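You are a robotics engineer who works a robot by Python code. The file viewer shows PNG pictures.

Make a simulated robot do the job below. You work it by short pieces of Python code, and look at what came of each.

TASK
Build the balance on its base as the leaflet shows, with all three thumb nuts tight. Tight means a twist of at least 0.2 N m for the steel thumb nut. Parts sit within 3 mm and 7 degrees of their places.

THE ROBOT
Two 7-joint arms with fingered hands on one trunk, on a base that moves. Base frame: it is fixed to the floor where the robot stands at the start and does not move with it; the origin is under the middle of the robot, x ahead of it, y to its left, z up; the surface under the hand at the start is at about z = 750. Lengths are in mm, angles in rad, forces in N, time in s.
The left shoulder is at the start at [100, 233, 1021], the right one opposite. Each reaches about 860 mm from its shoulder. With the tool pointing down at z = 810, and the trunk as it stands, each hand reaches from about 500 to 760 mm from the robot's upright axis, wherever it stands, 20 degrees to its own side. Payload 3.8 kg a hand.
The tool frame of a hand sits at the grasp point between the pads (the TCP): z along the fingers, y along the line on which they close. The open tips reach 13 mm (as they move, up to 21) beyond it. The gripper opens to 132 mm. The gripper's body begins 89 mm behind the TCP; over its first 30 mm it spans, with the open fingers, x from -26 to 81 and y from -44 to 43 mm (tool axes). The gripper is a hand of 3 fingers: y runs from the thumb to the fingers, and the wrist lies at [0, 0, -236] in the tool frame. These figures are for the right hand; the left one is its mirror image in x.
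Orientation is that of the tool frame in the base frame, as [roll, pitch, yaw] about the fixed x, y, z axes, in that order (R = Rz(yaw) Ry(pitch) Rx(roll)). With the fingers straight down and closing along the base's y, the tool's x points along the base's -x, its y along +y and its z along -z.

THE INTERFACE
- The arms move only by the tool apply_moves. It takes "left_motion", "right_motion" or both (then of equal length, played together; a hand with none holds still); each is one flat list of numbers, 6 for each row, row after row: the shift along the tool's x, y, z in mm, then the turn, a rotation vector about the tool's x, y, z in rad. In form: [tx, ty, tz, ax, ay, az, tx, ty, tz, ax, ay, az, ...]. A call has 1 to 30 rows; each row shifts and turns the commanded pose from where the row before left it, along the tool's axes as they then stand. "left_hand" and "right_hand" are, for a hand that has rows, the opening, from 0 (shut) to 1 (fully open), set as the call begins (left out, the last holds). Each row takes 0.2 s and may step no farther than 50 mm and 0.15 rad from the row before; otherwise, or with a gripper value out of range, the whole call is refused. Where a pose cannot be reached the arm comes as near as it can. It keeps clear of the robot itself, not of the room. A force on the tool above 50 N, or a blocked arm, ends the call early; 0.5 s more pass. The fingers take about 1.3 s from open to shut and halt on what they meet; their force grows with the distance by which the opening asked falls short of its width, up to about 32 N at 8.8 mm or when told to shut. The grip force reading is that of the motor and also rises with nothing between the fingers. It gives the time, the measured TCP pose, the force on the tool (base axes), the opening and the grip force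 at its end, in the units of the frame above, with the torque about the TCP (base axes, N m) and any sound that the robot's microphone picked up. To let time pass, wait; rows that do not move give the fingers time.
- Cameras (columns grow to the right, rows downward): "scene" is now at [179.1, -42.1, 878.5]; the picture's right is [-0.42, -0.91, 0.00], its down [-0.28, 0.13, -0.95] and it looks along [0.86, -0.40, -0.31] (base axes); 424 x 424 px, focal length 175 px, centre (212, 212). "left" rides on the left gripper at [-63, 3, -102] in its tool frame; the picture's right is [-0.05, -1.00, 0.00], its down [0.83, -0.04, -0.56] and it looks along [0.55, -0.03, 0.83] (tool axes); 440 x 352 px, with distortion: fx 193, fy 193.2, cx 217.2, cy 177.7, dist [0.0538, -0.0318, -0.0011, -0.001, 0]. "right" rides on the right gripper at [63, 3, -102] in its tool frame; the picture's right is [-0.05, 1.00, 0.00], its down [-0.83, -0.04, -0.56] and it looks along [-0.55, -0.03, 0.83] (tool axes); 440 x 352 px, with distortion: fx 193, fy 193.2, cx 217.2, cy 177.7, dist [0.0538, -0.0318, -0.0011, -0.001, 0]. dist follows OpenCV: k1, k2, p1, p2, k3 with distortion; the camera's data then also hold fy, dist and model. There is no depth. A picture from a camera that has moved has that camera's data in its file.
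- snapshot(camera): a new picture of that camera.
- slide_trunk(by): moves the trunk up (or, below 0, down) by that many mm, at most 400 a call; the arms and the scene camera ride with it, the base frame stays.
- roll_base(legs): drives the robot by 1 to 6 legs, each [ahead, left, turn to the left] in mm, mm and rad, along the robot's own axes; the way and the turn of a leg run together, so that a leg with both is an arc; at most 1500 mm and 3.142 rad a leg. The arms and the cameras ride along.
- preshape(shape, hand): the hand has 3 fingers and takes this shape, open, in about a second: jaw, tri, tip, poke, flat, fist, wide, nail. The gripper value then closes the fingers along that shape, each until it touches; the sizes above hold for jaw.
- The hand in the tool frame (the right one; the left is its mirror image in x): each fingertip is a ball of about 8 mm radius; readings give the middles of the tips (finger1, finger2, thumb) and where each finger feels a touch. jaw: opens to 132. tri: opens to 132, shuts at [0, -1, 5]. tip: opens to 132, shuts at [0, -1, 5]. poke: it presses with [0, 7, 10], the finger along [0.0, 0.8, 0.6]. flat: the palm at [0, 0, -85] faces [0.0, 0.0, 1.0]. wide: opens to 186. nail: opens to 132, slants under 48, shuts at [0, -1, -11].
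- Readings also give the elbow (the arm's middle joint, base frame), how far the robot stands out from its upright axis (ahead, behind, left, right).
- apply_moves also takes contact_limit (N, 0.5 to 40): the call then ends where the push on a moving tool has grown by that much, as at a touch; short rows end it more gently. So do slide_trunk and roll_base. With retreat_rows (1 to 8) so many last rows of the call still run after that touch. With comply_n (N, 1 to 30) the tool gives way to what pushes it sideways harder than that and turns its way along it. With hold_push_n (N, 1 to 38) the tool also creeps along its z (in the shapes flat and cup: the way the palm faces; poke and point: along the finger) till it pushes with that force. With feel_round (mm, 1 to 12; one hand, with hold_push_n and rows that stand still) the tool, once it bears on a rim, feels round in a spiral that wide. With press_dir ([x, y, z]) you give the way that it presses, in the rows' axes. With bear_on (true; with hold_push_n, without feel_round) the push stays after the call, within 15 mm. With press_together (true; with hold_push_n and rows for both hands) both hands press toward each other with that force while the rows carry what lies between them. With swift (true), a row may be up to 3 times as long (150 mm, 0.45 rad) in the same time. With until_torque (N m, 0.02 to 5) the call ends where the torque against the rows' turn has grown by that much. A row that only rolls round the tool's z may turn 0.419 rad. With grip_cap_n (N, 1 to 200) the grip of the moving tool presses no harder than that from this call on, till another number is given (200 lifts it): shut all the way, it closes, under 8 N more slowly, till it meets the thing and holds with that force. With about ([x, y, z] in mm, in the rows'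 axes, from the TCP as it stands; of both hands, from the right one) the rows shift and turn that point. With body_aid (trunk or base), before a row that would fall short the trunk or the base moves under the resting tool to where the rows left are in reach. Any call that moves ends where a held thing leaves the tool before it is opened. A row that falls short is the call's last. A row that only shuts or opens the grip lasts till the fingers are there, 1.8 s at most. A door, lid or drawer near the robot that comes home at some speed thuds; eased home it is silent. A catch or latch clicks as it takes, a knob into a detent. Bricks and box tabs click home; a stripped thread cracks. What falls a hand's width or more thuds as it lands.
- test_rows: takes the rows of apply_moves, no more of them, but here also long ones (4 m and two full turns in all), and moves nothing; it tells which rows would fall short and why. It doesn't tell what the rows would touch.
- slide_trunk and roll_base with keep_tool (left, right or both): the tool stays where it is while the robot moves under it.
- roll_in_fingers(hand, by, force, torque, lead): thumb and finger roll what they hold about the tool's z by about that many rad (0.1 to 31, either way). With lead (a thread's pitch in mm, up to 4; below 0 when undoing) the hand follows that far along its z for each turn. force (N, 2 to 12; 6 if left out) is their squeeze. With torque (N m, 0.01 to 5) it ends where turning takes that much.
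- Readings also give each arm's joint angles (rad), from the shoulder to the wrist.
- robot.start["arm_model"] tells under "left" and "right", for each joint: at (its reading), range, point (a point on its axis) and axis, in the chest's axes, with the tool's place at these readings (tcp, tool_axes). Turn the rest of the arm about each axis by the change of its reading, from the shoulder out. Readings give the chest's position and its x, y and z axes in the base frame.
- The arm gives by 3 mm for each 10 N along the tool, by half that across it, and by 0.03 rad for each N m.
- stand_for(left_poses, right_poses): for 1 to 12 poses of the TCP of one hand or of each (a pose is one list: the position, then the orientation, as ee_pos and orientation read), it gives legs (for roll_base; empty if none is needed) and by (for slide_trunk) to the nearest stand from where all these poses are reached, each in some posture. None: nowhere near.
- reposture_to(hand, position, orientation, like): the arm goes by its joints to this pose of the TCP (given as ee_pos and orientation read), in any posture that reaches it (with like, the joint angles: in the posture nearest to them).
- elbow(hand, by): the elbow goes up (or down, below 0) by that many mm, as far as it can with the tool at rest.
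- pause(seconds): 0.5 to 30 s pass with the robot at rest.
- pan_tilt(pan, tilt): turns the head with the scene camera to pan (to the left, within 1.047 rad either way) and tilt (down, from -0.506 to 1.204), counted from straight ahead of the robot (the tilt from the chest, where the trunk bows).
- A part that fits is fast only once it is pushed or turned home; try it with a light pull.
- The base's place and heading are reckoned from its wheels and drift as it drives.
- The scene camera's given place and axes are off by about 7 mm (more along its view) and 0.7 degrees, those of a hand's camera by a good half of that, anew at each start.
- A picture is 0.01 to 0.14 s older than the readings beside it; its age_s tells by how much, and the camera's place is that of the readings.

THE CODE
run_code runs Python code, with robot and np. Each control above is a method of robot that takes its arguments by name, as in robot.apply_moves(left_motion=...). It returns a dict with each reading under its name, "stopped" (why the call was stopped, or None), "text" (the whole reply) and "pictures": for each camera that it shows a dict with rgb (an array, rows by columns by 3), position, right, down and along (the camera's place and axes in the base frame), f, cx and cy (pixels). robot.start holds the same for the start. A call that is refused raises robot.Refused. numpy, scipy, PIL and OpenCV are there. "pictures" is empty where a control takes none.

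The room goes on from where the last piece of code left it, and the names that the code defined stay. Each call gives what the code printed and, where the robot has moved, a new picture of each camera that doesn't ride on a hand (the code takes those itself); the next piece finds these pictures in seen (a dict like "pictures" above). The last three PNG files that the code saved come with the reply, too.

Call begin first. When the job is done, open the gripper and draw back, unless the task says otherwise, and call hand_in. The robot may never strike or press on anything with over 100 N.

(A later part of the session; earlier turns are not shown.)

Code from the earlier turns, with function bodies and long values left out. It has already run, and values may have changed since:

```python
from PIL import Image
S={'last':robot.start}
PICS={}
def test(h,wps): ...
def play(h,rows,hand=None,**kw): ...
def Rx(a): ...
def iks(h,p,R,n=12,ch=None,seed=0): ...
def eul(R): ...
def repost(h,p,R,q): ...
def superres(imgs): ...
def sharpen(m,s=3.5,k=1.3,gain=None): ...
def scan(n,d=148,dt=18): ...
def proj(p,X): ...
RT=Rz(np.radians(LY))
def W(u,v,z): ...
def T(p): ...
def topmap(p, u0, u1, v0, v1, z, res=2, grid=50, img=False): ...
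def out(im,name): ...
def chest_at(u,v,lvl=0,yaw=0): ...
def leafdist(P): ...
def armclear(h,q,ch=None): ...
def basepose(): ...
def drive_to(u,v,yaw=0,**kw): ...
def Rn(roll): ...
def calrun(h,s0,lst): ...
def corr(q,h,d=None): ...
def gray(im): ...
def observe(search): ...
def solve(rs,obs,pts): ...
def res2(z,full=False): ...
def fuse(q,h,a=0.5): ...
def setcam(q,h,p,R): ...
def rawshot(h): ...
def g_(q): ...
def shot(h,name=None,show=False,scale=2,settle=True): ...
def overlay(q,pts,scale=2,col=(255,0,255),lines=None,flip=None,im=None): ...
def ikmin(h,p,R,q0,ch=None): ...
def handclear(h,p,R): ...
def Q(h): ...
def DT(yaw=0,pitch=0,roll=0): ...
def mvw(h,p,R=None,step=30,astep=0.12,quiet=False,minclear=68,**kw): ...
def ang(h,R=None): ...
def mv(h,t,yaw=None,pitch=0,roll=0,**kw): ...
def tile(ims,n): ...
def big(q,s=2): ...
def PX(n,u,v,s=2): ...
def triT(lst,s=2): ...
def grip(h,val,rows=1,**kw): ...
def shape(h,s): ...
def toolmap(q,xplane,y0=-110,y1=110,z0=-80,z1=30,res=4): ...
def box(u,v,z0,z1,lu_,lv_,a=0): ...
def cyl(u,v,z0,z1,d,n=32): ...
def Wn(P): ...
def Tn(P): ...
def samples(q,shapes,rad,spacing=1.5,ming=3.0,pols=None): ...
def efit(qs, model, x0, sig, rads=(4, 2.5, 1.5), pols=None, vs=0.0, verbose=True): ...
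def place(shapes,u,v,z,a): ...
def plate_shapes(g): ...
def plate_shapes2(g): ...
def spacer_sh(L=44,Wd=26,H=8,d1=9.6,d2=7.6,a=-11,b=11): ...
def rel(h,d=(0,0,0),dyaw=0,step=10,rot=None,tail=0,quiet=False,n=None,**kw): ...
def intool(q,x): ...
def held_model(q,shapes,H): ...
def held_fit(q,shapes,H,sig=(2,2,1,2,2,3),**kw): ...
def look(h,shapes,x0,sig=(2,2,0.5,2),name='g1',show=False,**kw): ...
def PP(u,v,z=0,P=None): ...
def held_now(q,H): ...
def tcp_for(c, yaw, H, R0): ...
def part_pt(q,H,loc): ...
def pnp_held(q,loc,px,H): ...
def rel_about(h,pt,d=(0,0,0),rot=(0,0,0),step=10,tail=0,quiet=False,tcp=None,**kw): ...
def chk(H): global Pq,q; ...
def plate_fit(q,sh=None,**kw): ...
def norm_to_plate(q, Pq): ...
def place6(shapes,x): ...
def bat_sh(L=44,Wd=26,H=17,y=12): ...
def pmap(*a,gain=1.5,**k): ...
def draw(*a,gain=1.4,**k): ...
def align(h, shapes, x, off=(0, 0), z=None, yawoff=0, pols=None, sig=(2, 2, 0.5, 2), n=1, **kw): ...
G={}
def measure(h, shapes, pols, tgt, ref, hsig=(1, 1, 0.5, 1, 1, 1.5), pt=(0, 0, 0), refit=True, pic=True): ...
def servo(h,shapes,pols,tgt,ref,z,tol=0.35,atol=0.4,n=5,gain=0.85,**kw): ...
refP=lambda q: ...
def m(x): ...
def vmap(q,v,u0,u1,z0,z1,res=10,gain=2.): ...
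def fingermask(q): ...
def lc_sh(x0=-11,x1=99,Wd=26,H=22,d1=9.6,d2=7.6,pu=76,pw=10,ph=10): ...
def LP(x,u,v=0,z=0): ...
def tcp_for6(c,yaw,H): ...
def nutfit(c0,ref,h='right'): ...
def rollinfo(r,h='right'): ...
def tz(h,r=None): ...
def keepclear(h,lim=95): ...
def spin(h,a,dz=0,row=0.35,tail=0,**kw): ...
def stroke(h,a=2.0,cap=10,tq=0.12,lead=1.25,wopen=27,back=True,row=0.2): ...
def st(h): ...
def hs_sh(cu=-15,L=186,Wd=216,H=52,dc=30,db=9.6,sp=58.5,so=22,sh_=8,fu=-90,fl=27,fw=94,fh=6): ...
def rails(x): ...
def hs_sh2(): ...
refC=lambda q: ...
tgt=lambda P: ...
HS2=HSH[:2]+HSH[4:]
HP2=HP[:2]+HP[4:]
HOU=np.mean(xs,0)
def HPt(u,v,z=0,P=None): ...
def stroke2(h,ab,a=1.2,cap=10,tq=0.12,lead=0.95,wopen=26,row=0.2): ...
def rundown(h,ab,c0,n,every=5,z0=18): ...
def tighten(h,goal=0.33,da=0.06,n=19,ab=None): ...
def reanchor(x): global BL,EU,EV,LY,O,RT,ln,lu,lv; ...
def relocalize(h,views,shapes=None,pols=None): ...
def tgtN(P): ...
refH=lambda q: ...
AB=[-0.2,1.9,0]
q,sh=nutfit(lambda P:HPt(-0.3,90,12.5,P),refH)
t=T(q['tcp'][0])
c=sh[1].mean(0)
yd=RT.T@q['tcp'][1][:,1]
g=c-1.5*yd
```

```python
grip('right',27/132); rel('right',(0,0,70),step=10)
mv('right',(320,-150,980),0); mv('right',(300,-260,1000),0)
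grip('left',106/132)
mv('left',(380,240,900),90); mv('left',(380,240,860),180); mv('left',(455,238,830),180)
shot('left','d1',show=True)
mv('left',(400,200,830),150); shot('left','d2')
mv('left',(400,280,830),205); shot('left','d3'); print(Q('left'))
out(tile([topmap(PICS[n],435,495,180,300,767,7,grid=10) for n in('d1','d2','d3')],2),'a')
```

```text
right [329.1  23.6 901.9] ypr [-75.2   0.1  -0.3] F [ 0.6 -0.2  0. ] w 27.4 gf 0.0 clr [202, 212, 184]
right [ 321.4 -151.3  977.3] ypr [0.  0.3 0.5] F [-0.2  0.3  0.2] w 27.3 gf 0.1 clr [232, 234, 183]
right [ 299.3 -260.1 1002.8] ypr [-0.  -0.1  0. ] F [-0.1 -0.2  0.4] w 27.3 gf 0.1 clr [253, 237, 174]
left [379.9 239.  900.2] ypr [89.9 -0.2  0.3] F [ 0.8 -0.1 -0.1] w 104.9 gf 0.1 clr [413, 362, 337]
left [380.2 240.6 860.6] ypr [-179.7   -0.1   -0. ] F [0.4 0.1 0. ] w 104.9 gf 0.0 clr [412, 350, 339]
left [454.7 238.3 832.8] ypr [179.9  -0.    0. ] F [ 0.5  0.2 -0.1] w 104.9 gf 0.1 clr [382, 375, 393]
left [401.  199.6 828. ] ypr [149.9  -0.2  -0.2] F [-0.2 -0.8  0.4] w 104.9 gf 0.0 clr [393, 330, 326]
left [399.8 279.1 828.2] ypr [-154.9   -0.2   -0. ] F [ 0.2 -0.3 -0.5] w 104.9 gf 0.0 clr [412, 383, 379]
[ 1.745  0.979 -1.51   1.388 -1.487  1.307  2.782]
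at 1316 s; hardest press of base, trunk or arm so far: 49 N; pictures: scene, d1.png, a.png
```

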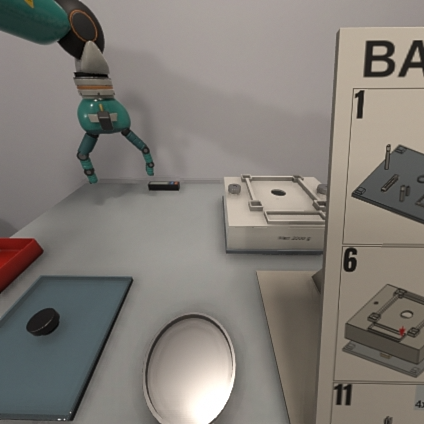

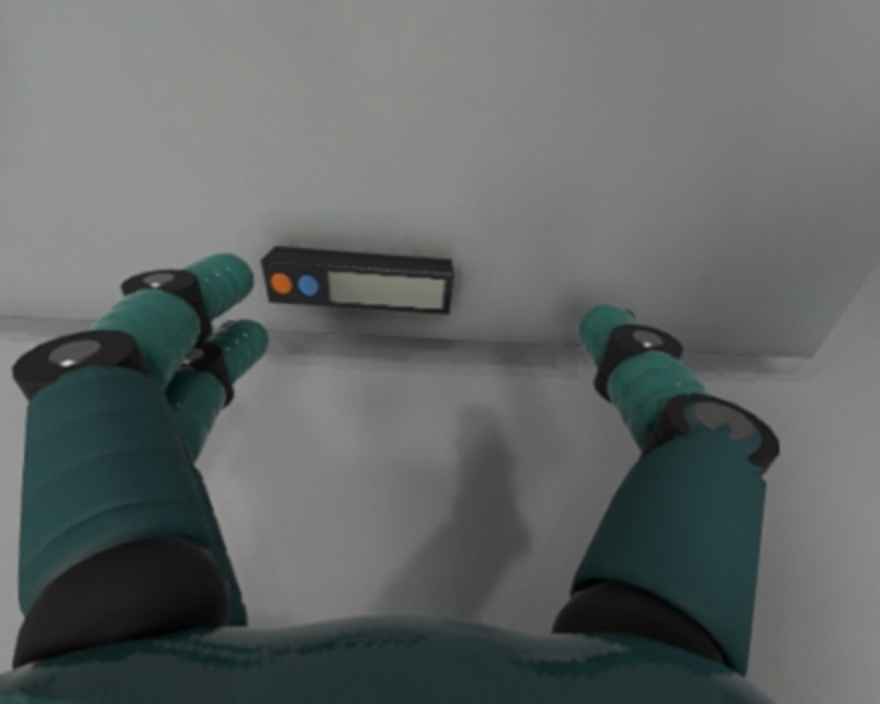

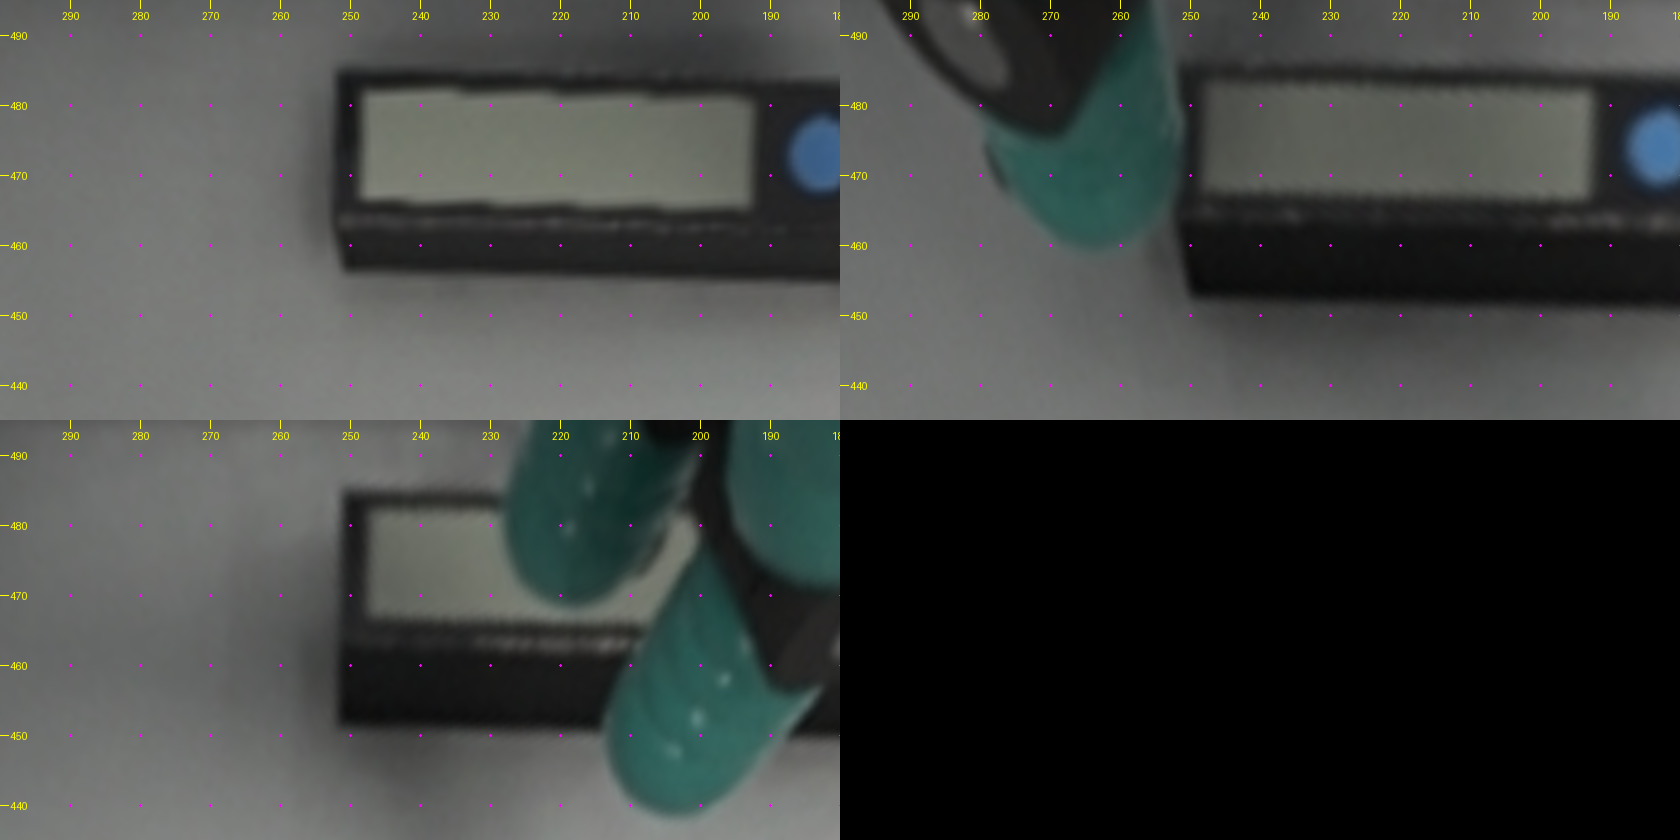

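```python
import inspect
for n in ['d1','d2','d3']:
    q=PICS[n]; print(n,T(q['tcp'][0]).round(1),ang('left',q['tcp'][1]).round(1),T(q['position']).round(1))
    Image.fromarray(q['rgb']).resize((880,704),Image.BICUBIC).save(n+'.png')
```

```text
d1 [455.5 238.7 833.2] [179.9  -0.1  -0. ] [393.  239.6 942.7]
d2 [400.8 200.2 828. ] [150.1  -0.   -0.1] [347.1 231.9 937.6]
d3 [399.8 279.  828.8] [-155.    -0.1   -0. ] [342.9 253.2 938.3]
at 1316 s; hardest press of base, trunk or arm so far: 49 N; pictures: d1.png, d2.png, d3.png
```

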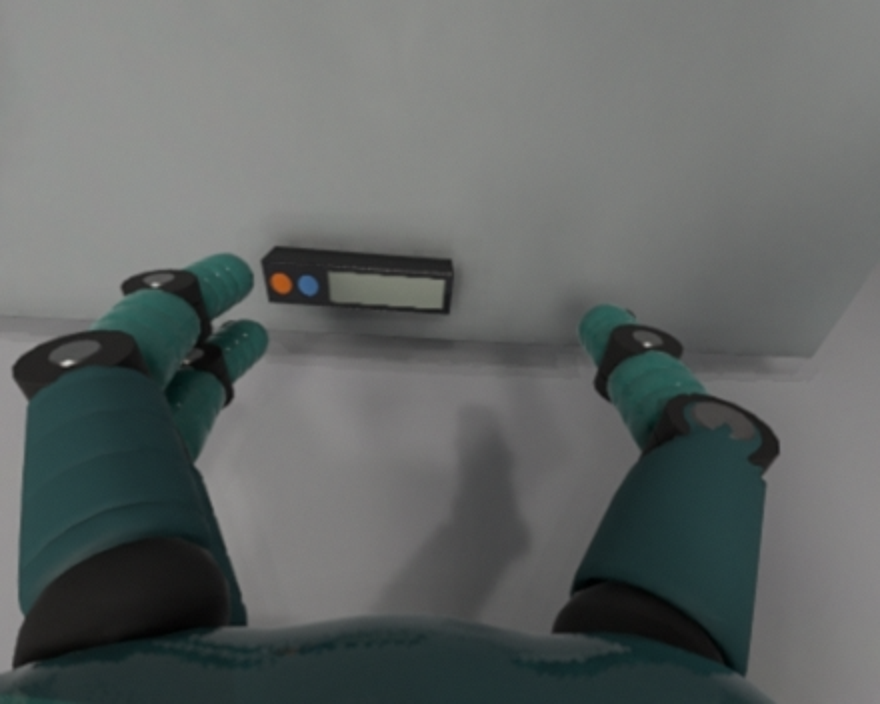

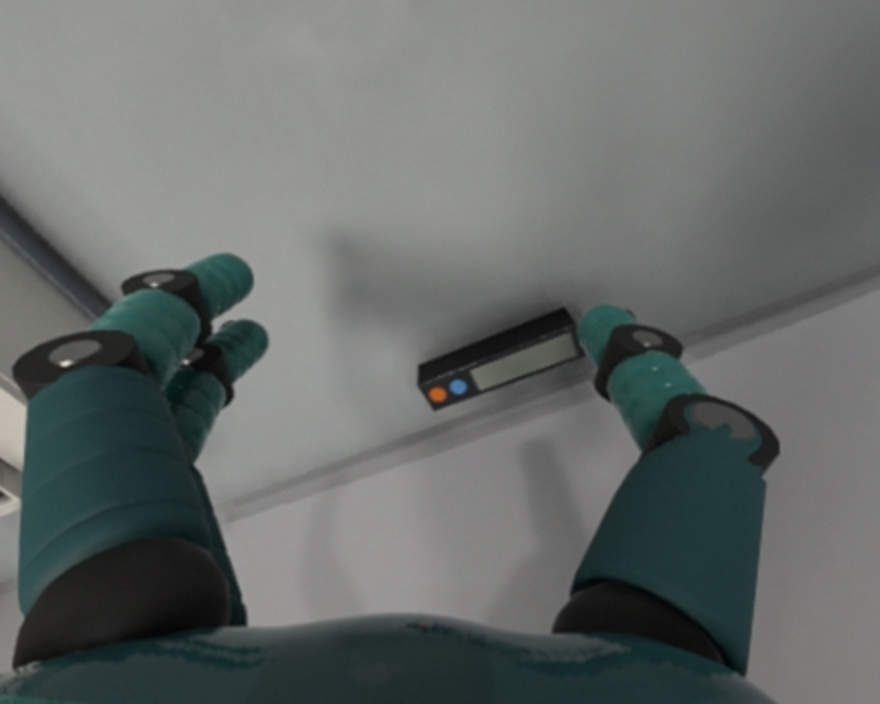

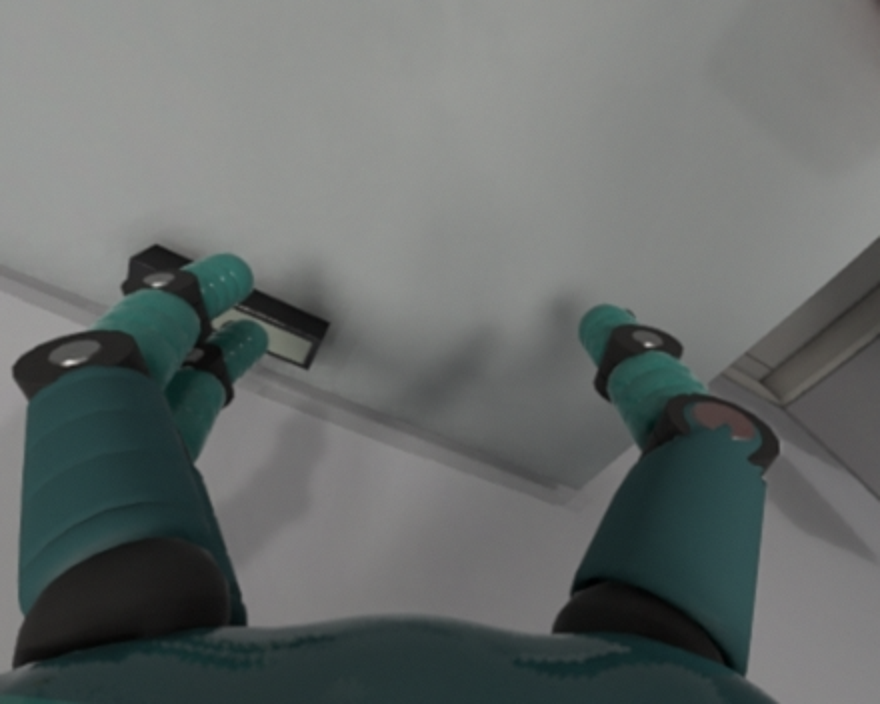

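```python
qs=[PICS[n] for n in ['d1','d2','d3']]
def dm(x): return place([box(0,0,0,x[6],x[4],x[5])],*x[:4])
x=efit(qs,dm,[473.5,208,751,-1,22,88,16],[4,4,0.7,3,2,3,2],rads=(6,4,2.5,1.5),pols=[(1,1,1)],vs=0.7)
out(tile([draw(q,dm(x),6,10,gain=1.8) for q in qs],2),'a')
XD=x
for p in [0,3,6]:
    print(p,test('left',[(W(x[0],x[1],800),DT(180,p)),(W(x[0],x[1],768),DT(180,p))]))
    print(-p,test('left',[(W(x[0],x[1],800),DT(180,-p)),(W(x[0],x[1],768),DT(180,-p))]))
print(RT.T@DT(180,5)[:,2], RT.T@DT(0,5)[:,2])
```

```text
fit [471.59 207.83 751.03  -1.36  21.24  87.78  19.3 ] sd [0.51 0.36 0.56 0.08 0.22 0.34 0.31] n [152, 125, 89] rms 0.12 [-0.2  0.2  0.7  0.2 -0.1  0.  -0.1 -0.2 -0.7]
0 every row is in reach
left fingertips at the last pose, as now bent (base frame): [[705.0, -261.0, 764.0], [728.0, -268.0, 763.0], [748.0, -145.0, 765.0]]
0 every row is in reach
left fingertips at the last pose, as now bent (base frame): [[705.0, -261.0, 764.0], [728.0, -268.0, 763.0], [748.0, -145.0, 765.0]]
3 every row is in reach
left fingertips at the last pose, as now bent (base frame): [[705.0, -261.0, 765.0], [728.0, -267.0, 762.0], [748.0, -145.0, 765.0]]
-3 every row is in reach
left fingertips at the last pose, as now bent (base frame): [[705.0, -262.0, 763.0], [729.0, -268.0, 764.0], [748.0, -146.0, 765.0]]
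6 left hand would fall short: row 2 (row 2: the arm is stretched; short by 21.0 mm and 0.0 rad; the last pose is in reach with the trunk moved by -150.0 mm; with body_aid the robot looks for a place from which the rows are in reach)
left fingertips at the last pose, as now bent (base frame): [[705.0, -261.0, 765.0], [728.0, -267.0, 762.0], [747.0, -145.0, 765.0]]
-6 every row is in reach
left fingertips at the last pose, as now bent (base frame): [[706.0, -262.0, 763.0], [729.0, -268.0, 764.0], [748.0, -146.0, 765.0]]
[-0.087  0.    -0.996] [ 0.087  0.    -0.996]
at 1316 s; hardest press of base, trunk or arm so far: 49 N; pictures: scene, a.png
```

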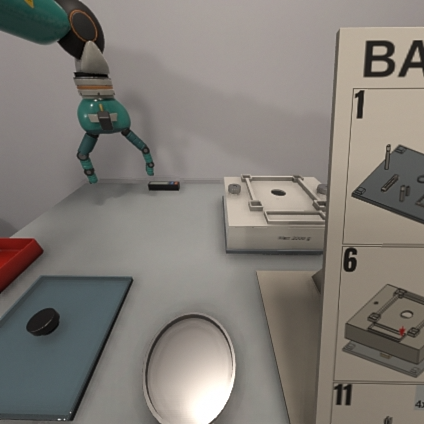

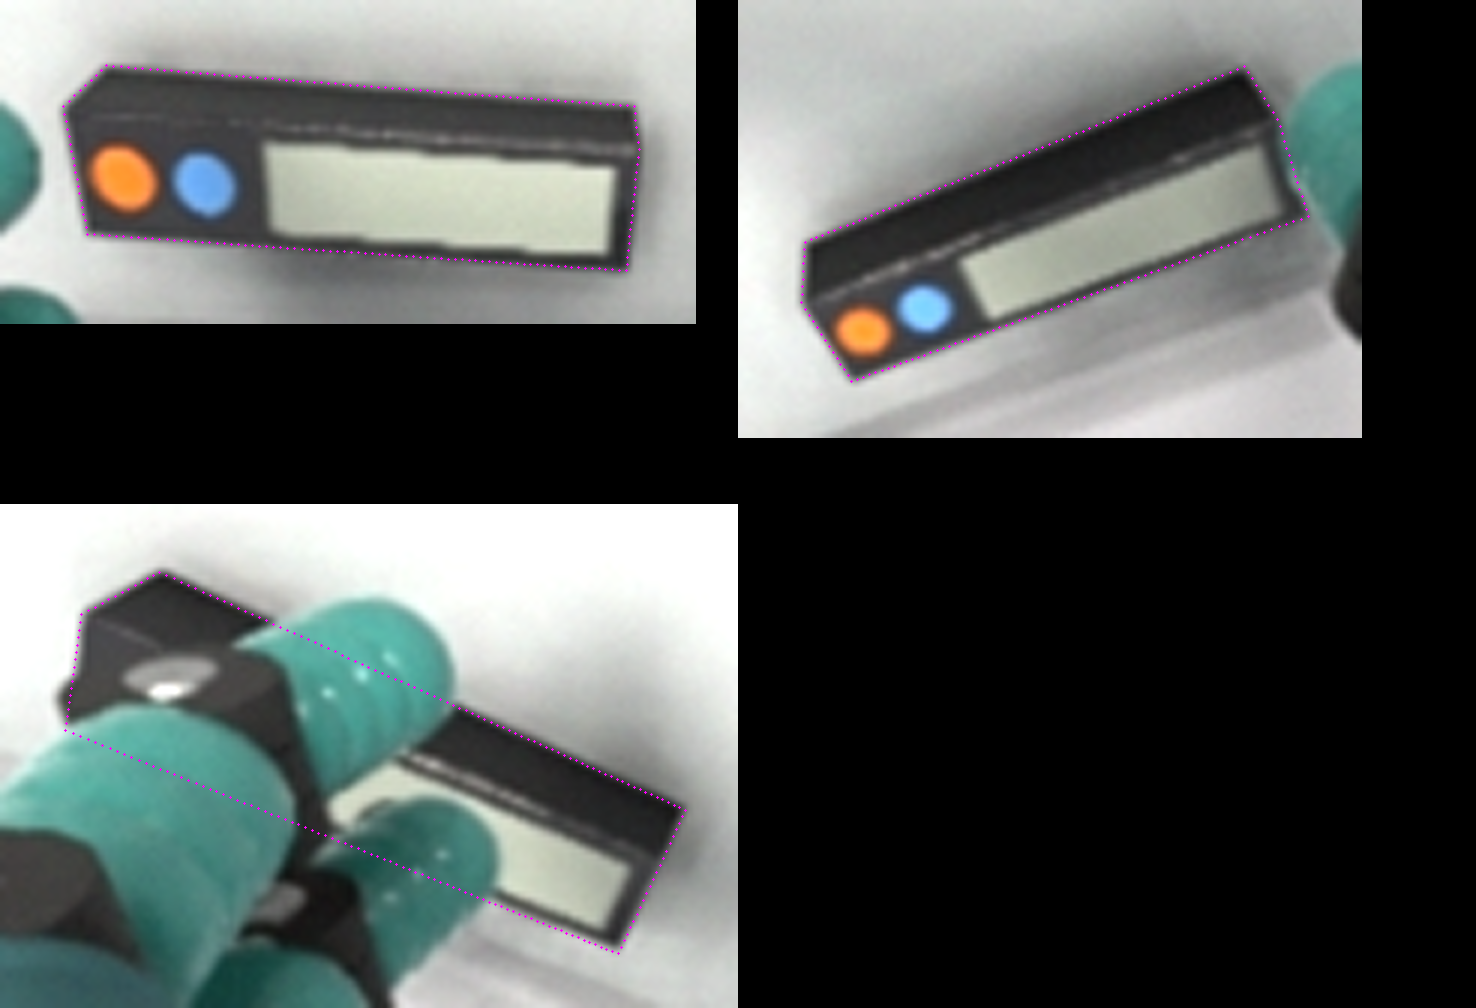

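```python
DS=[box(0,0,0,19.3,21.4,87.9)]; DP=[(1,1,1)]
print('clear at frame',handclear('left',W(*HPt(-89.45,0,20)),DT(180)), handclear('left',W(*HPt(-89.45,0,50)),DT(180)))
mv('left',(471.5,208,805),178.7)
q,x,t=look('left',DS,XD[:4],sig=(2,2,0.5,1),pols=DP,name='g1',show=True)
print(q['tips'], [ (q['tcp'][1].T@(tp-q['tcp'][0])).round(1) for tp in q['tips']])
```

```text
clear at frame (np.float64(37.80807898252459), np.float64(279.6915652882855)) (np.float64(22.807750581716864), np.float64(279.6915652882855))
left [470.8 209.1 803.6] ypr [178.7  -0.1   0.3] F [0.3 1.  0.4] w 104.9 gf 0.1 clr [350, 344, 388]
fit [471.21 208.64 749.98  -1.29] sd [0.08 0.07 0.19 0.09] n [181] rms 0.14 
  tcp [471.1 209.1 804.2] part-tcp [  0.1   -0.44 -54.17] yaw [178.82  -0.08   0.13]
[[-12.2  61.1   4.5]
 [ 11.9  61.2   6.4]
 [ -0.1 -61.2   3.9]] [array([-789.1,  -56. ,  798.4]), array([-766. ,  -62.6,  796.5]), array([-744.5,   58.5,  799.3])]
at 1318 s; hardest press of base, trunk or arm so far: 49 N; pictures: scene, g1.png
```

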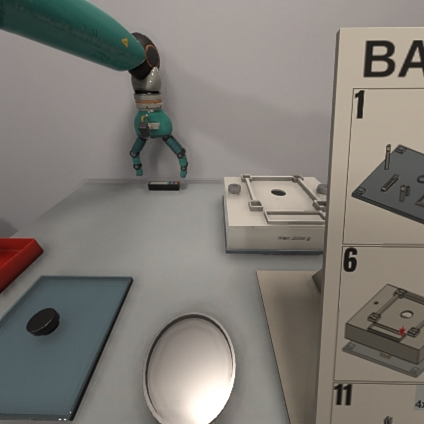

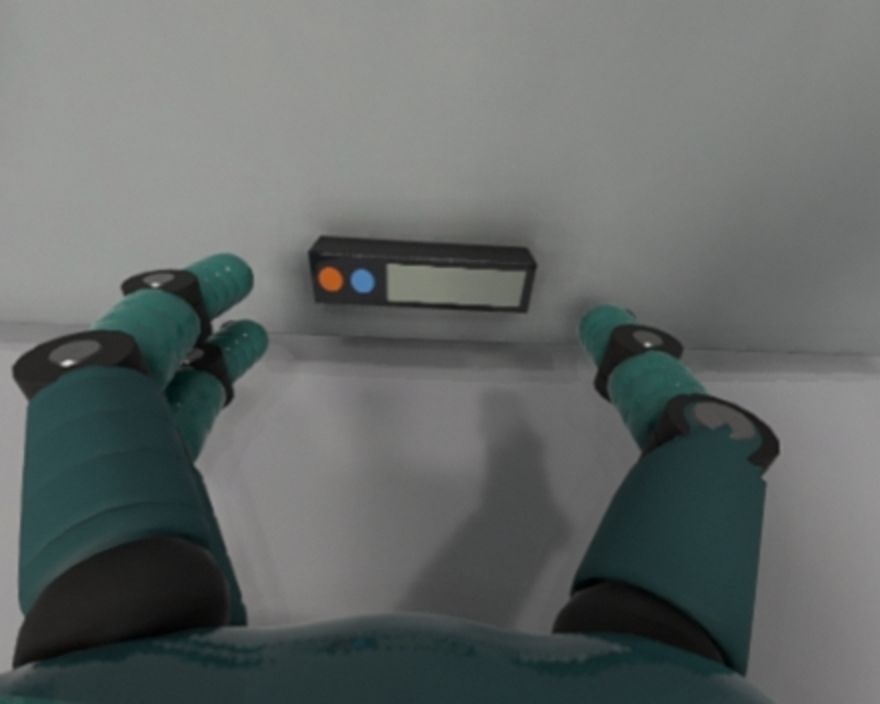

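```python
x=align('left',DS,x,z=780,yawoff=180,pols=DP,sig=(2,2,0.5,1),contact_limit=3)
x=align('left',DS,x,z=770,yawoff=180,pols=DP,sig=(2,2,0.5,1),contact_limit=3)
q,x,t=look('left',DS,x,sig=(2,2,0.5,1),pols=DP,name='g1',show=True)
```

```text
fit [471.33 208.66 749.75  -1.31] sd [0.08 0.07 0.18 0.09] n [181] rms 0.09 
  tcp [471.1 209.1 804.2] part-tcp [  0.22  -0.42 -54.45] yaw [178.83  -0.08   0.13]
left [473.  206.9 782.1] ypr [178.4  -0.2   0.1] F [ 0.5 -0.2  0.2] w 104.9 gf 0.0 clr [341, 336, 389]
fit [471.98 208.01 750.01  -1.29] sd [0.07 0.06 0.14 0.08] n [206] rms 0.11 
  tcp [472.6 207.  781.6] part-tcp [ -0.61   1.05 -31.55] yaw [178.41  -0.15   0.15]
left [471.3 208.9 770.2] ypr [179.    0.    0.1] F [0.1 0.9 0.1] w 104.9 gf 0.0 clr [338, 332, 388]
fit [471.66 208.5  750.3   -1.31] sd [0.07 0.06 0.12 0.08] n [221] rms 0.13 
  tcp [471.  207.5 770.3] part-tcp [  0.61   0.96 -20.05] yaw [178.88  -0.     0.1 ]
at 1322 s; hardest press of base, trunk or arm so far: 49 N; pictures: scene, g1.png
```

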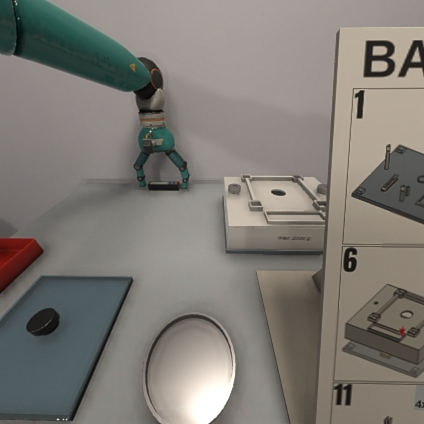

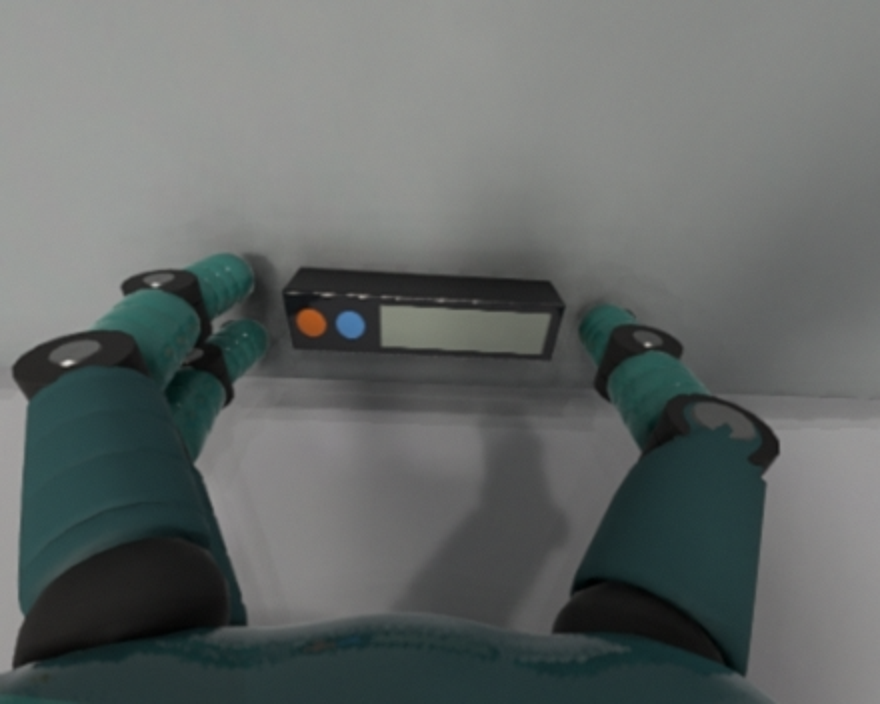

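```python
grip('left',0.5,rows=6,grip_cap_n=6); st('left')
q,x,t=look('left',DS,x,sig=(2,2,0.5,1),pols=DP,name='g1'); print(q['tips'])
grip('left',0.5,rows=3,grip_cap_n=11); st('left')
q,x,t=look('left',DS,x,sig=(2,2,0.5,1),pols=DP,name='g1',show=True); print(q['tips'])
G['H']=intool(q,x)
out(draw(q,place(DS,*x),5,25,gain=1.8),'a')
```

```text
left [471.3 208.9 770.3] ypr [179.   -0.    0.2] F [-0.2 -0.  -0.1] w 77.3 gf 5.9 clr [338, 332, 387]
   | left_touch: [[-11.0, 42.2, 4.5], [7.8, 42.2, 4.3], [0.0, -45.4, 2.1]]
fit [470.74 209.18 750.1   -4.2 ] sd [0.1  0.13 0.19 0.09] n [174] rms 0.18 
  tcp [471.1 207.6 770.5] part-tcp [ -0.4    1.59 -20.35] yaw [178.89  -0.     0.17]
[[-11.5  47.7   5.5]
 [ 11.6  42.5   6.7]
 [  0.3 -51.2   3.8]]
left [471.3 209.  770.2] ypr [179.    0.    0.1] F [0.1 0.1 0.2] w 75.8 gf 11.1 clr [338, 332, 387]
   | left_touch: [[-11.4, 41.7, 4.8], [7.3, 42.9, 13.3], [-0.2, -45.9, 3.7]]
fit [470.93 209.39 750.23  -4.4 ] sd [0.11 0.16 0.22 0.09] n [174] rms 0.12 
  tcp [471.1 207.6 770.4] part-tcp [ -0.22   1.83 -20.13] yaw [178.89  -0.01   0.1 ]
[[-11.4  46.1   5.4]
 [ 11.7  41.5   4.4]
 [  0.3 -51.2   3.8]]
at 1325 s; hardest press of base, trunk or arm so far: 49 N; pictures: scene, g1.png, a.png
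```

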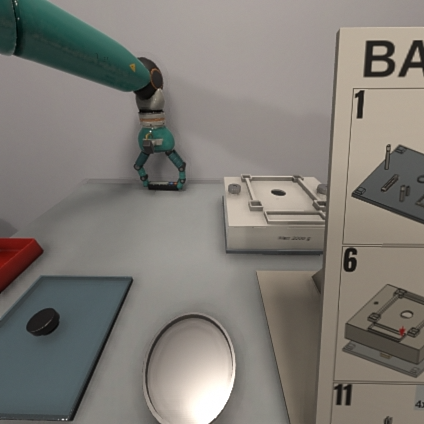

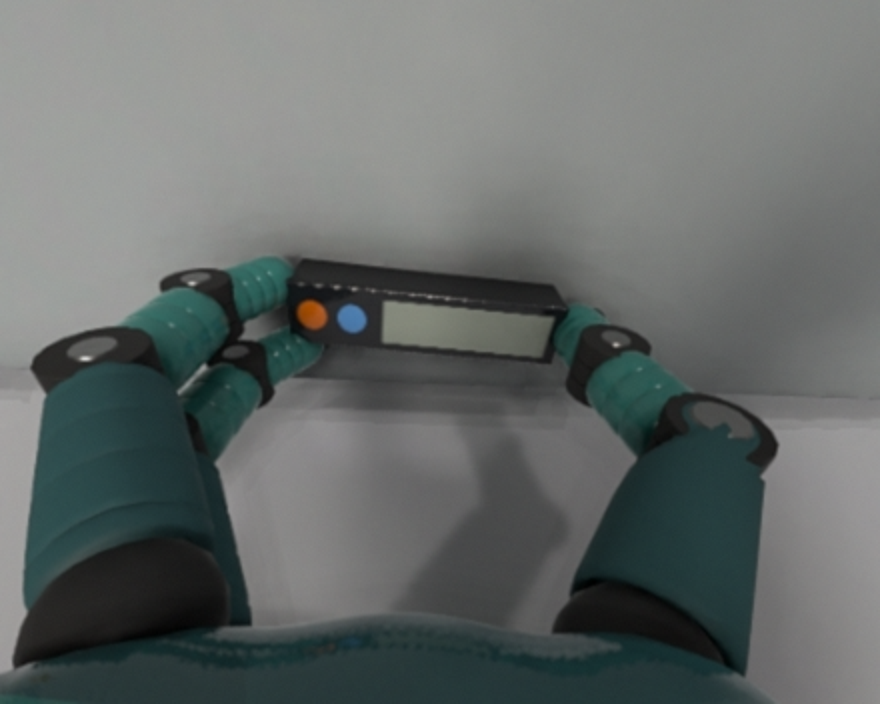

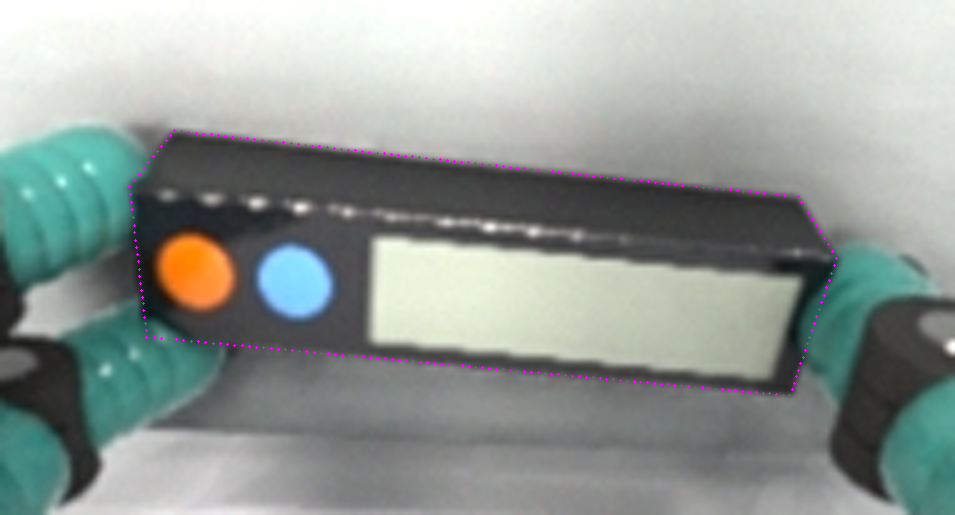

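```python
rel('left',(0,0,5),step=2,tail=1)
q=shot('left','g1'); H,sh=held_fit(q,DS,G['H'],pols=DP,rads=(4,2.5,1.5)); print(held_now(q,H),q['tips']); G['H']=H
c,a=held_now(q,H)
out(draw(q,sh,5,25,gain=1.8),'a')
```

```text
left [471.2 205.3 775.3] ypr [179.   -0.1   0.1] F [-0.4 -0.4 -0.3] w 76.1 gf 10.9 clr [340, 333, 387]
   | left_touch: [[-11.1, 42.0, 5.4], [8.1, 43.3, 13.0], [-0.2, -46.0, 4.2]]
fit [-0.14  0.21 -0.49 -0.03  1.09 -0.01] sd [0.11 0.11 0.25 0.68 0.6  0.31] n [177] rms 0.12 
(array([470.655, 207.587, 756.   ]), array([ 0.034, -1.115, -4.343])) [[-11.4  46.1   5.4]
 [ 11.7  41.5   4.4]
 [  0.3 -51.2   3.8]]
at 1327 s; hardest press of base, trunk or arm so far: 49 N; pictures: scene, a.png
```

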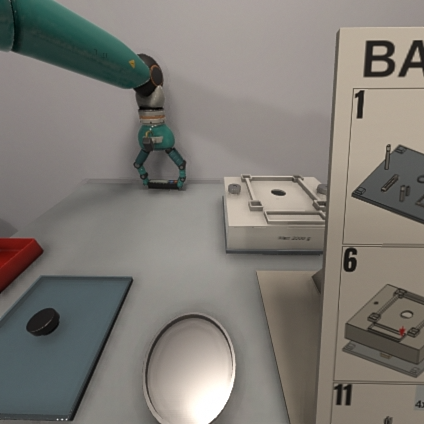

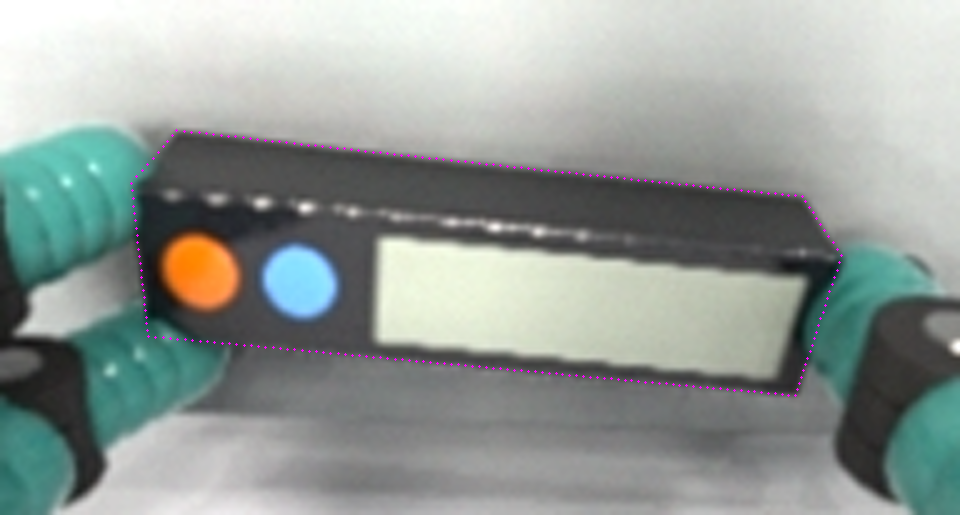

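```python
rel('left',(-95,0,1),dyaw=3,step=12,contact_limit=5)
rel('left',(0,0,-9),step=1,contact_limit=2)
q=shot('left','g1'); H,sh=held_fit(q,DS,G['H'],pols=DP,rads=(4,2.5,1.5)); c,a=held_now(q,H); print(c,a)
grip('left',104/132,rows=5); st('left')
rel('left',(0,0,50),step=10)
q,x,t=look('left',DS,[c[0],c[1],750.3,a[2]],sig=(2,2,0.5,2),pols=DP,name='g1')
grip('left',44/132,rows=5)
mv('left',(x[0],x[1],805),90+x[3])
q,x,t=look('left',DS,x,sig=(2,2,0.5,2),pols=DP,name='g1',show=True); print(q['tips'],Q('left').round(2))
```

```text
left [376.5 209.1 777.6] ypr [-178.     0.1    0.1] F [ 0.7  0.3 -1. ] w 76.1 gf 11.4 clr [397, 316, 316]
   | left_touch: [[-11.3, 42.2, 4.7], [7.6, 42.9, 12.6], [-0.5, -45.9, 4.7]]
STOPPED stopped in row 9 (left hand): the force on the tool changed by as much as was asked; the commanded pose now lies on the row's line, as far along as the tool got
left [376.1 209.8 770.7] ypr [-178.1    0.1   -0. ] F [-0.2 -0.3  1.4] w 76.0 gf 11.2 clr [395, 314, 314]
   | left_touch: [[-10.6, 41.2, 4.3], [8.6, 43.5, 12.7], [0.4, -46.0, 3.1]]
fit [ 0.02 -0.1   0.21 -0.84 -0.35  0.15] sd [0.11 0.16 0.31 0.64 0.69 0.31] n [176] rms 0.11 
[376.157 210.228 750.979] [-0.707 -0.637 -1.538]
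left [376.3 209.8 770.4] ypr [-178.     0.1    0.1] F [-0.1  0.1  0.4] w 103.4 gf 0.0 clr [396, 314, 314]
left [375.7 208.4 819.7] ypr [-178.1    0.1    0.1] F [0.4 1.2 0.4] w 103.4 gf 0.0 clr [402, 317, 313]
fit [375.19 209.12 750.07  -1.93] sd [0.09 0.08 0.21 0.1 ] n [166] rms 0.11 
  tcp [375.4 208.  819.8] part-tcp [ -0.24   1.16 -69.77] yaw [-178.05    0.11    0.1 ]
left [375.7 208.5 805.1] ypr [87.7  0.2  0.1] F [0.2 0.1 0.1] w 44.7 gf 0.0 clr [400, 316, 314]
fit [374.14 208.79 750.75  -1.99] sd [0.06 0.12 0.25 0.12] n [177] rms 0.18 
  tcp [375.5 209.  805.1] part-tcp [ -1.34  -0.25 -54.4 ] yaw [87.79  0.18  0.11]
[[-12.2  29.2   5.4]
 [ 12.1  29.7   4.7]
 [ -0.1 -30.7   3.8]] [ 1.75  0.86 -1.52  1.45 -1.54  1.29  0.92]
at 1345 s; hardest press of base, trunk or arm so far: 49 N; pictures: scene, g1.png
```

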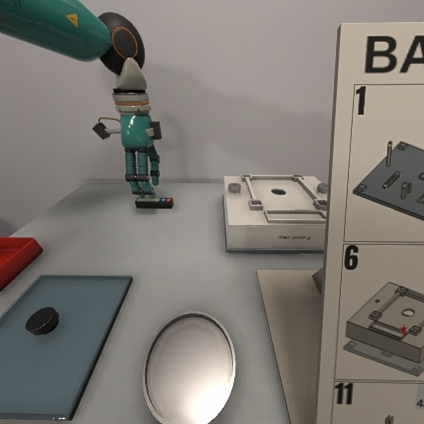

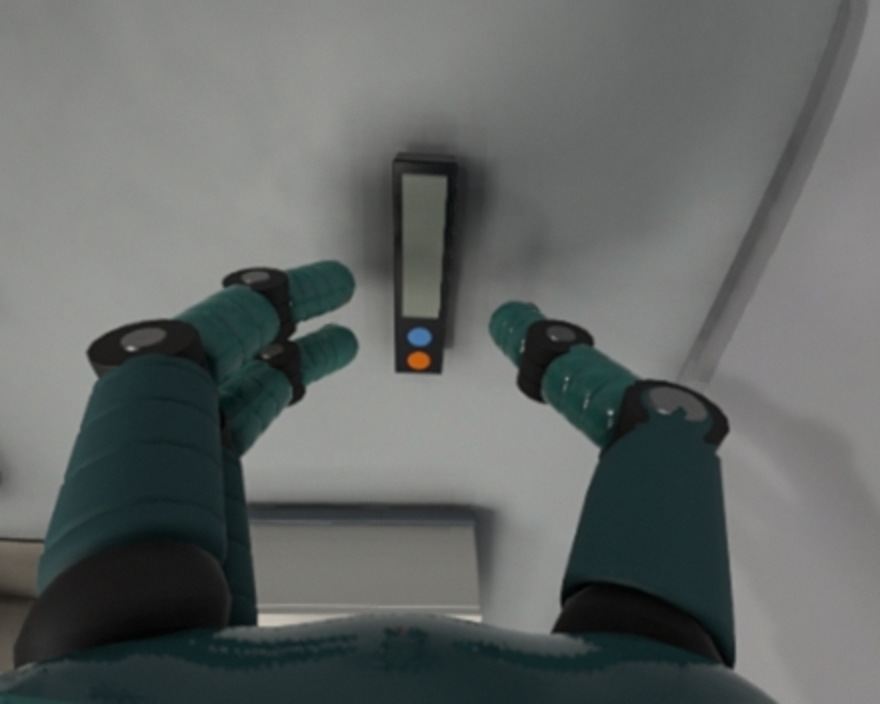

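```python
x=align('left',DS,x,z=780,yawoff=90,pols=DP,sig=(2,2,0.5,1),contact_limit=3)
x=align('left',DS,x,z=770.3,yawoff=90,pols=DP,sig=(2,2,0.5,1),contact_limit=3)
grip('left',0,rows=7,grip_cap_n=6); st('left')
grip('left',0,rows=3,grip_cap_n=13); st('left')
q,x,t=look('left',DS,x,sig=(2,2,0.5,1),pols=DP,name='g1'); print(q['tips'])
G['H']=intool(q,x)
rel('left',(0,0,6),step=2,tail=1)
q=shot('left','g1',show=True); H,sh=held_fit(q,DS,G['H'],pols=DP,rads=(4,2.5,1.5)); print(held_now(q,H),q['tips']); G['H']=H
out(draw(q,sh,5,25,gain=1.8),'a')
```

```text
fit [374.18 208.84 750.98  -2.01] sd [0.06 0.11 0.24 0.12] n [177] rms 0.17 
  tcp [375.5 209.1 805.2] part-tcp [ -1.36  -0.27 -54.22] yaw [87.81  0.18  0.11]
left [373.8 209.1 778.2] ypr [87.8  0.2  0. ] F [ 0.  -0.5  0.2] w 44.7 gf 0.1 clr [398, 313, 313]
fit [374.87 208.81 751.42  -2.01] sd [0.04 0.08 0.18 0.08] n [198] rms 0.14 
  tcp [374.2 208.9 779.4] part-tcp [  0.65  -0.09 -27.99] yaw [87.76  0.12  0.14]
left [373.5 209.7 770. ] ypr [88.2 -0.   0.3] F [0.1 0.8 0.6] w 44.7 gf 0.0 clr [396, 313, 313]
left [373.6 209.6 770.2] ypr [88.2 -0.   0.3] F [-0.1 -0.1  0.1] w 19.6 gf 6.3 clr [396, 313, 313]
   | left_touch: [[-12.3, 11.1, 4.6], [10.5, 10.6, 6.3], [0.0, -10.8, 4.5]]
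left [373.6 209.5 770.2] ypr [88.2 -0.   0.3] F [0.2 0.4 0.3] w 19.3 gf 12.7 clr [396, 313, 313]
   | left_touch: [[-12.3, 11.6, 4.4], [11.5, 10.8, 5.0], [-0.3, -10.8, 3.8]]
fit [373.68 209.33 751.48  -1.45] sd [0.06 0.08 0.16 0.1 ] n [143] rms 0.16 
  tcp [373.7 209.4 769.9] part-tcp [ -0.02  -0.05 -18.46] yaw [88.25  0.05  0.26]
[[-12.6  15.8   3.9]
 [ 12.7  17.1   4.8]
 [ -0.1 -17.1   3.7]]
left [374.4 208.9 775.2] ypr [88.2 -0.   0.3] F [ 0.4 -0.8 -0.5] w 19.1 gf 12.9 clr [397, 313, 313]
   | left_touch: [[-12.4, 11.2, 4.4], [10.7, 10.5, 5.5], [-0.3, -11.4, 3.8]]
fit [-0.47 -0.26 -0.68  0.84 -2.04 -0.02] sd [0.13 0.28 0.34 0.87 0.51 0.08] n [155] rms 0.16 
(array([375.211, 209.691, 758.603]), array([ 2.088, -0.93 , -1.408])) [[-12.6  15.8   3.9]
 [ 12.7  17.1   4.8]
 [ -0.1 -17.1   3.7]]
at 1353 s; hardest press of base, trunk or arm so far: 49 N; pictures: scene, g1.png, a.png
```

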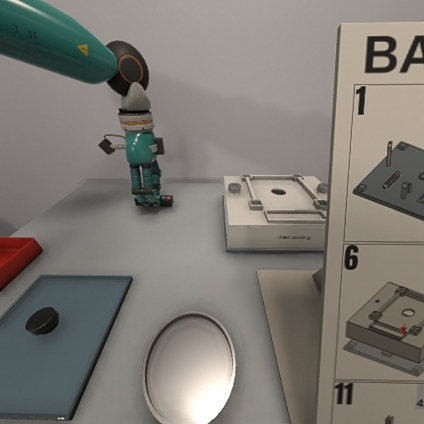

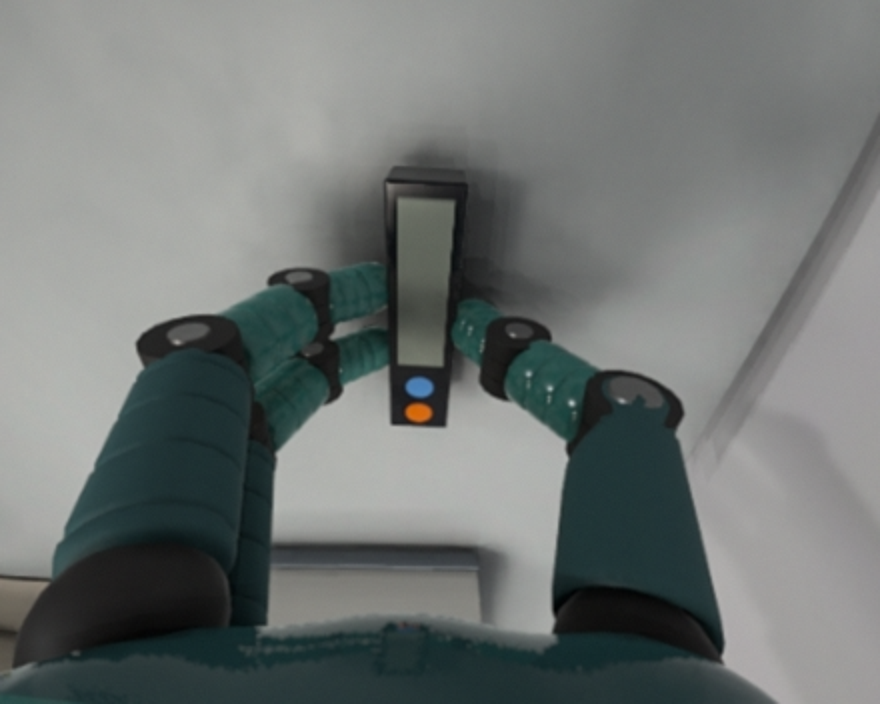

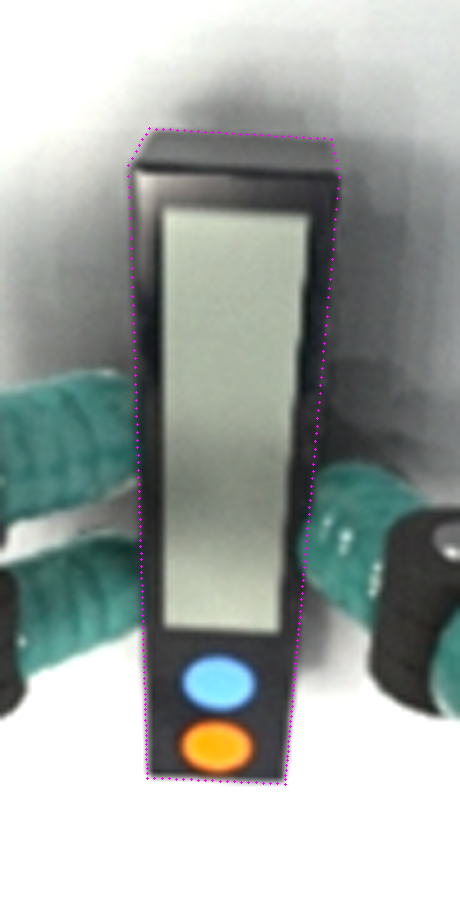

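```python
c,a=held_now(q,H)
xx=efit([q]+qs,lambda x:place([box(0,0,0,x[6],x[4],x[5])],*x[:4]),[c[0],c[1],756.3,a[2],21.6,88,19],[2,2,0.5,1,1,1,2],rads=(2.5,1.5),pols=DP) if False else None
xx=efit([q],lambda x:place([box(0,0,0,x[6],x[4],x[5])],*x[:4]),[c[0],c[1],756.3,a[2],21.6,88,19],[2,2,0.5,1,1,0.5,2],rads=(2.5,1.5),pols=DP)
DS=[box(0,0,0,xx[6],xx[4],xx[5])]; G['H']=intool(q,xx)
print(len(HS2),[ (P.min(0).round(1),P.max(0).round(1)) for P in HS2],HP2)
mv('left',(375,209,880),step=20)
tg=HPt(-89.45,0,30); p,R=tcp_for6(tg,HOU[3],G['H']); print(T(p),ang('left',R))
mvw('left',p+[0,0,15],R,step=25)
mvw('left',p,R,step=10,contact_limit=4)
tgtD=lambda P:(HPt(-89.45,0,0,P),P[3])
e,ea=measure('left',DS,DP,tgtD,refH); print(G['Pq'])
q=G['q']; out(draw(q,G['sh']+place(HS2,*G['Pq']),3,10,gain=1.1),'a')
```

```text
fit [374.88 209.08 756.34  -1.34  21.73  88.02  19.89] sd [0.05 0.22 0.41 0.09 0.12 0.4  0.55] n [155] rms 0.17 
8 [(array([-107.9, -108. ,   -0. ]), array([ 77.9, 108. ,   0. ])), (array([-14.9, -14.9,   0. ]), array([14.9, 14.9,  0. ])), (array([-66.6, -66.6,   9.4]), array([-49.3, -49.3,   9.4])), (array([-66.6,  49.3,   9.4]), array([-49.3,  66.6,   9.4])), (array([ 49.3, -66.6,   9.4]), array([ 66.6, -49.3,   9.4])), (array([49.3, 49.3,  9.4]), array([66.6, 66.6,  9.4])), (array([-101. ,  -45.2,    6.4]), array([-77.9,  45.2,   6.5])), (array([ 55. , -45. ,   9.6]), array([61. , 45. ,  9.6]))] [(-1, -1, -1), (1, 1, 1), (1, 1, 1), (1, 1, 1), (1, 1, 1), (1, 1, 1), (1, 1, 1), (-1, -1, -1)]
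left [375.5 208.5 883.2] ypr [88.5  0.1  0.2] F [-0.1  0.3 -0.1] w 19.1 gf 13.0 clr [407, 332, 313]
   | left_touch: [[-12.4, 11.2, 3.0], [11.0, 11.2, 5.1], [0.0, -11.1, 3.9]]
[239.733 -66.013 867.82 ] [88.885  0.099  0.179]
left [238.3 -64.8 878.7] ypr [88.5  0.2  0.2] F [-0.  -1.  -0.6] w 19.9 gf 13.3 clr [284, 141, 92]
   | left_touch: [[-12.0, 11.0, 3.7], [10.9, 10.7, 4.0], [-0.6, -10.3, 3.7]]
left [239.8 -64.5 869.4] ypr [88.7  0.1  0.1] F [-0.1  0.3  0.3] w 19.9 gf 13.1 clr [280, 134, 94]
   | left_touch: [[-11.9, 10.9, 3.4], [10.7, 10.8, 3.6], [-0.2, -10.5, 2.9]]
  err [-0.43 -0.16 32.78] yaw -0.11 tilt [ 0.6 -0.1] held [ 0.5 -0.2 19.5] F [-0.1 -0.3 -0.5]
[328.793 -66.794 817.468  -0.813]
at 1360 s; hardest press of base, trunk or arm so far: 49 N; pictures: scene, a.png
```

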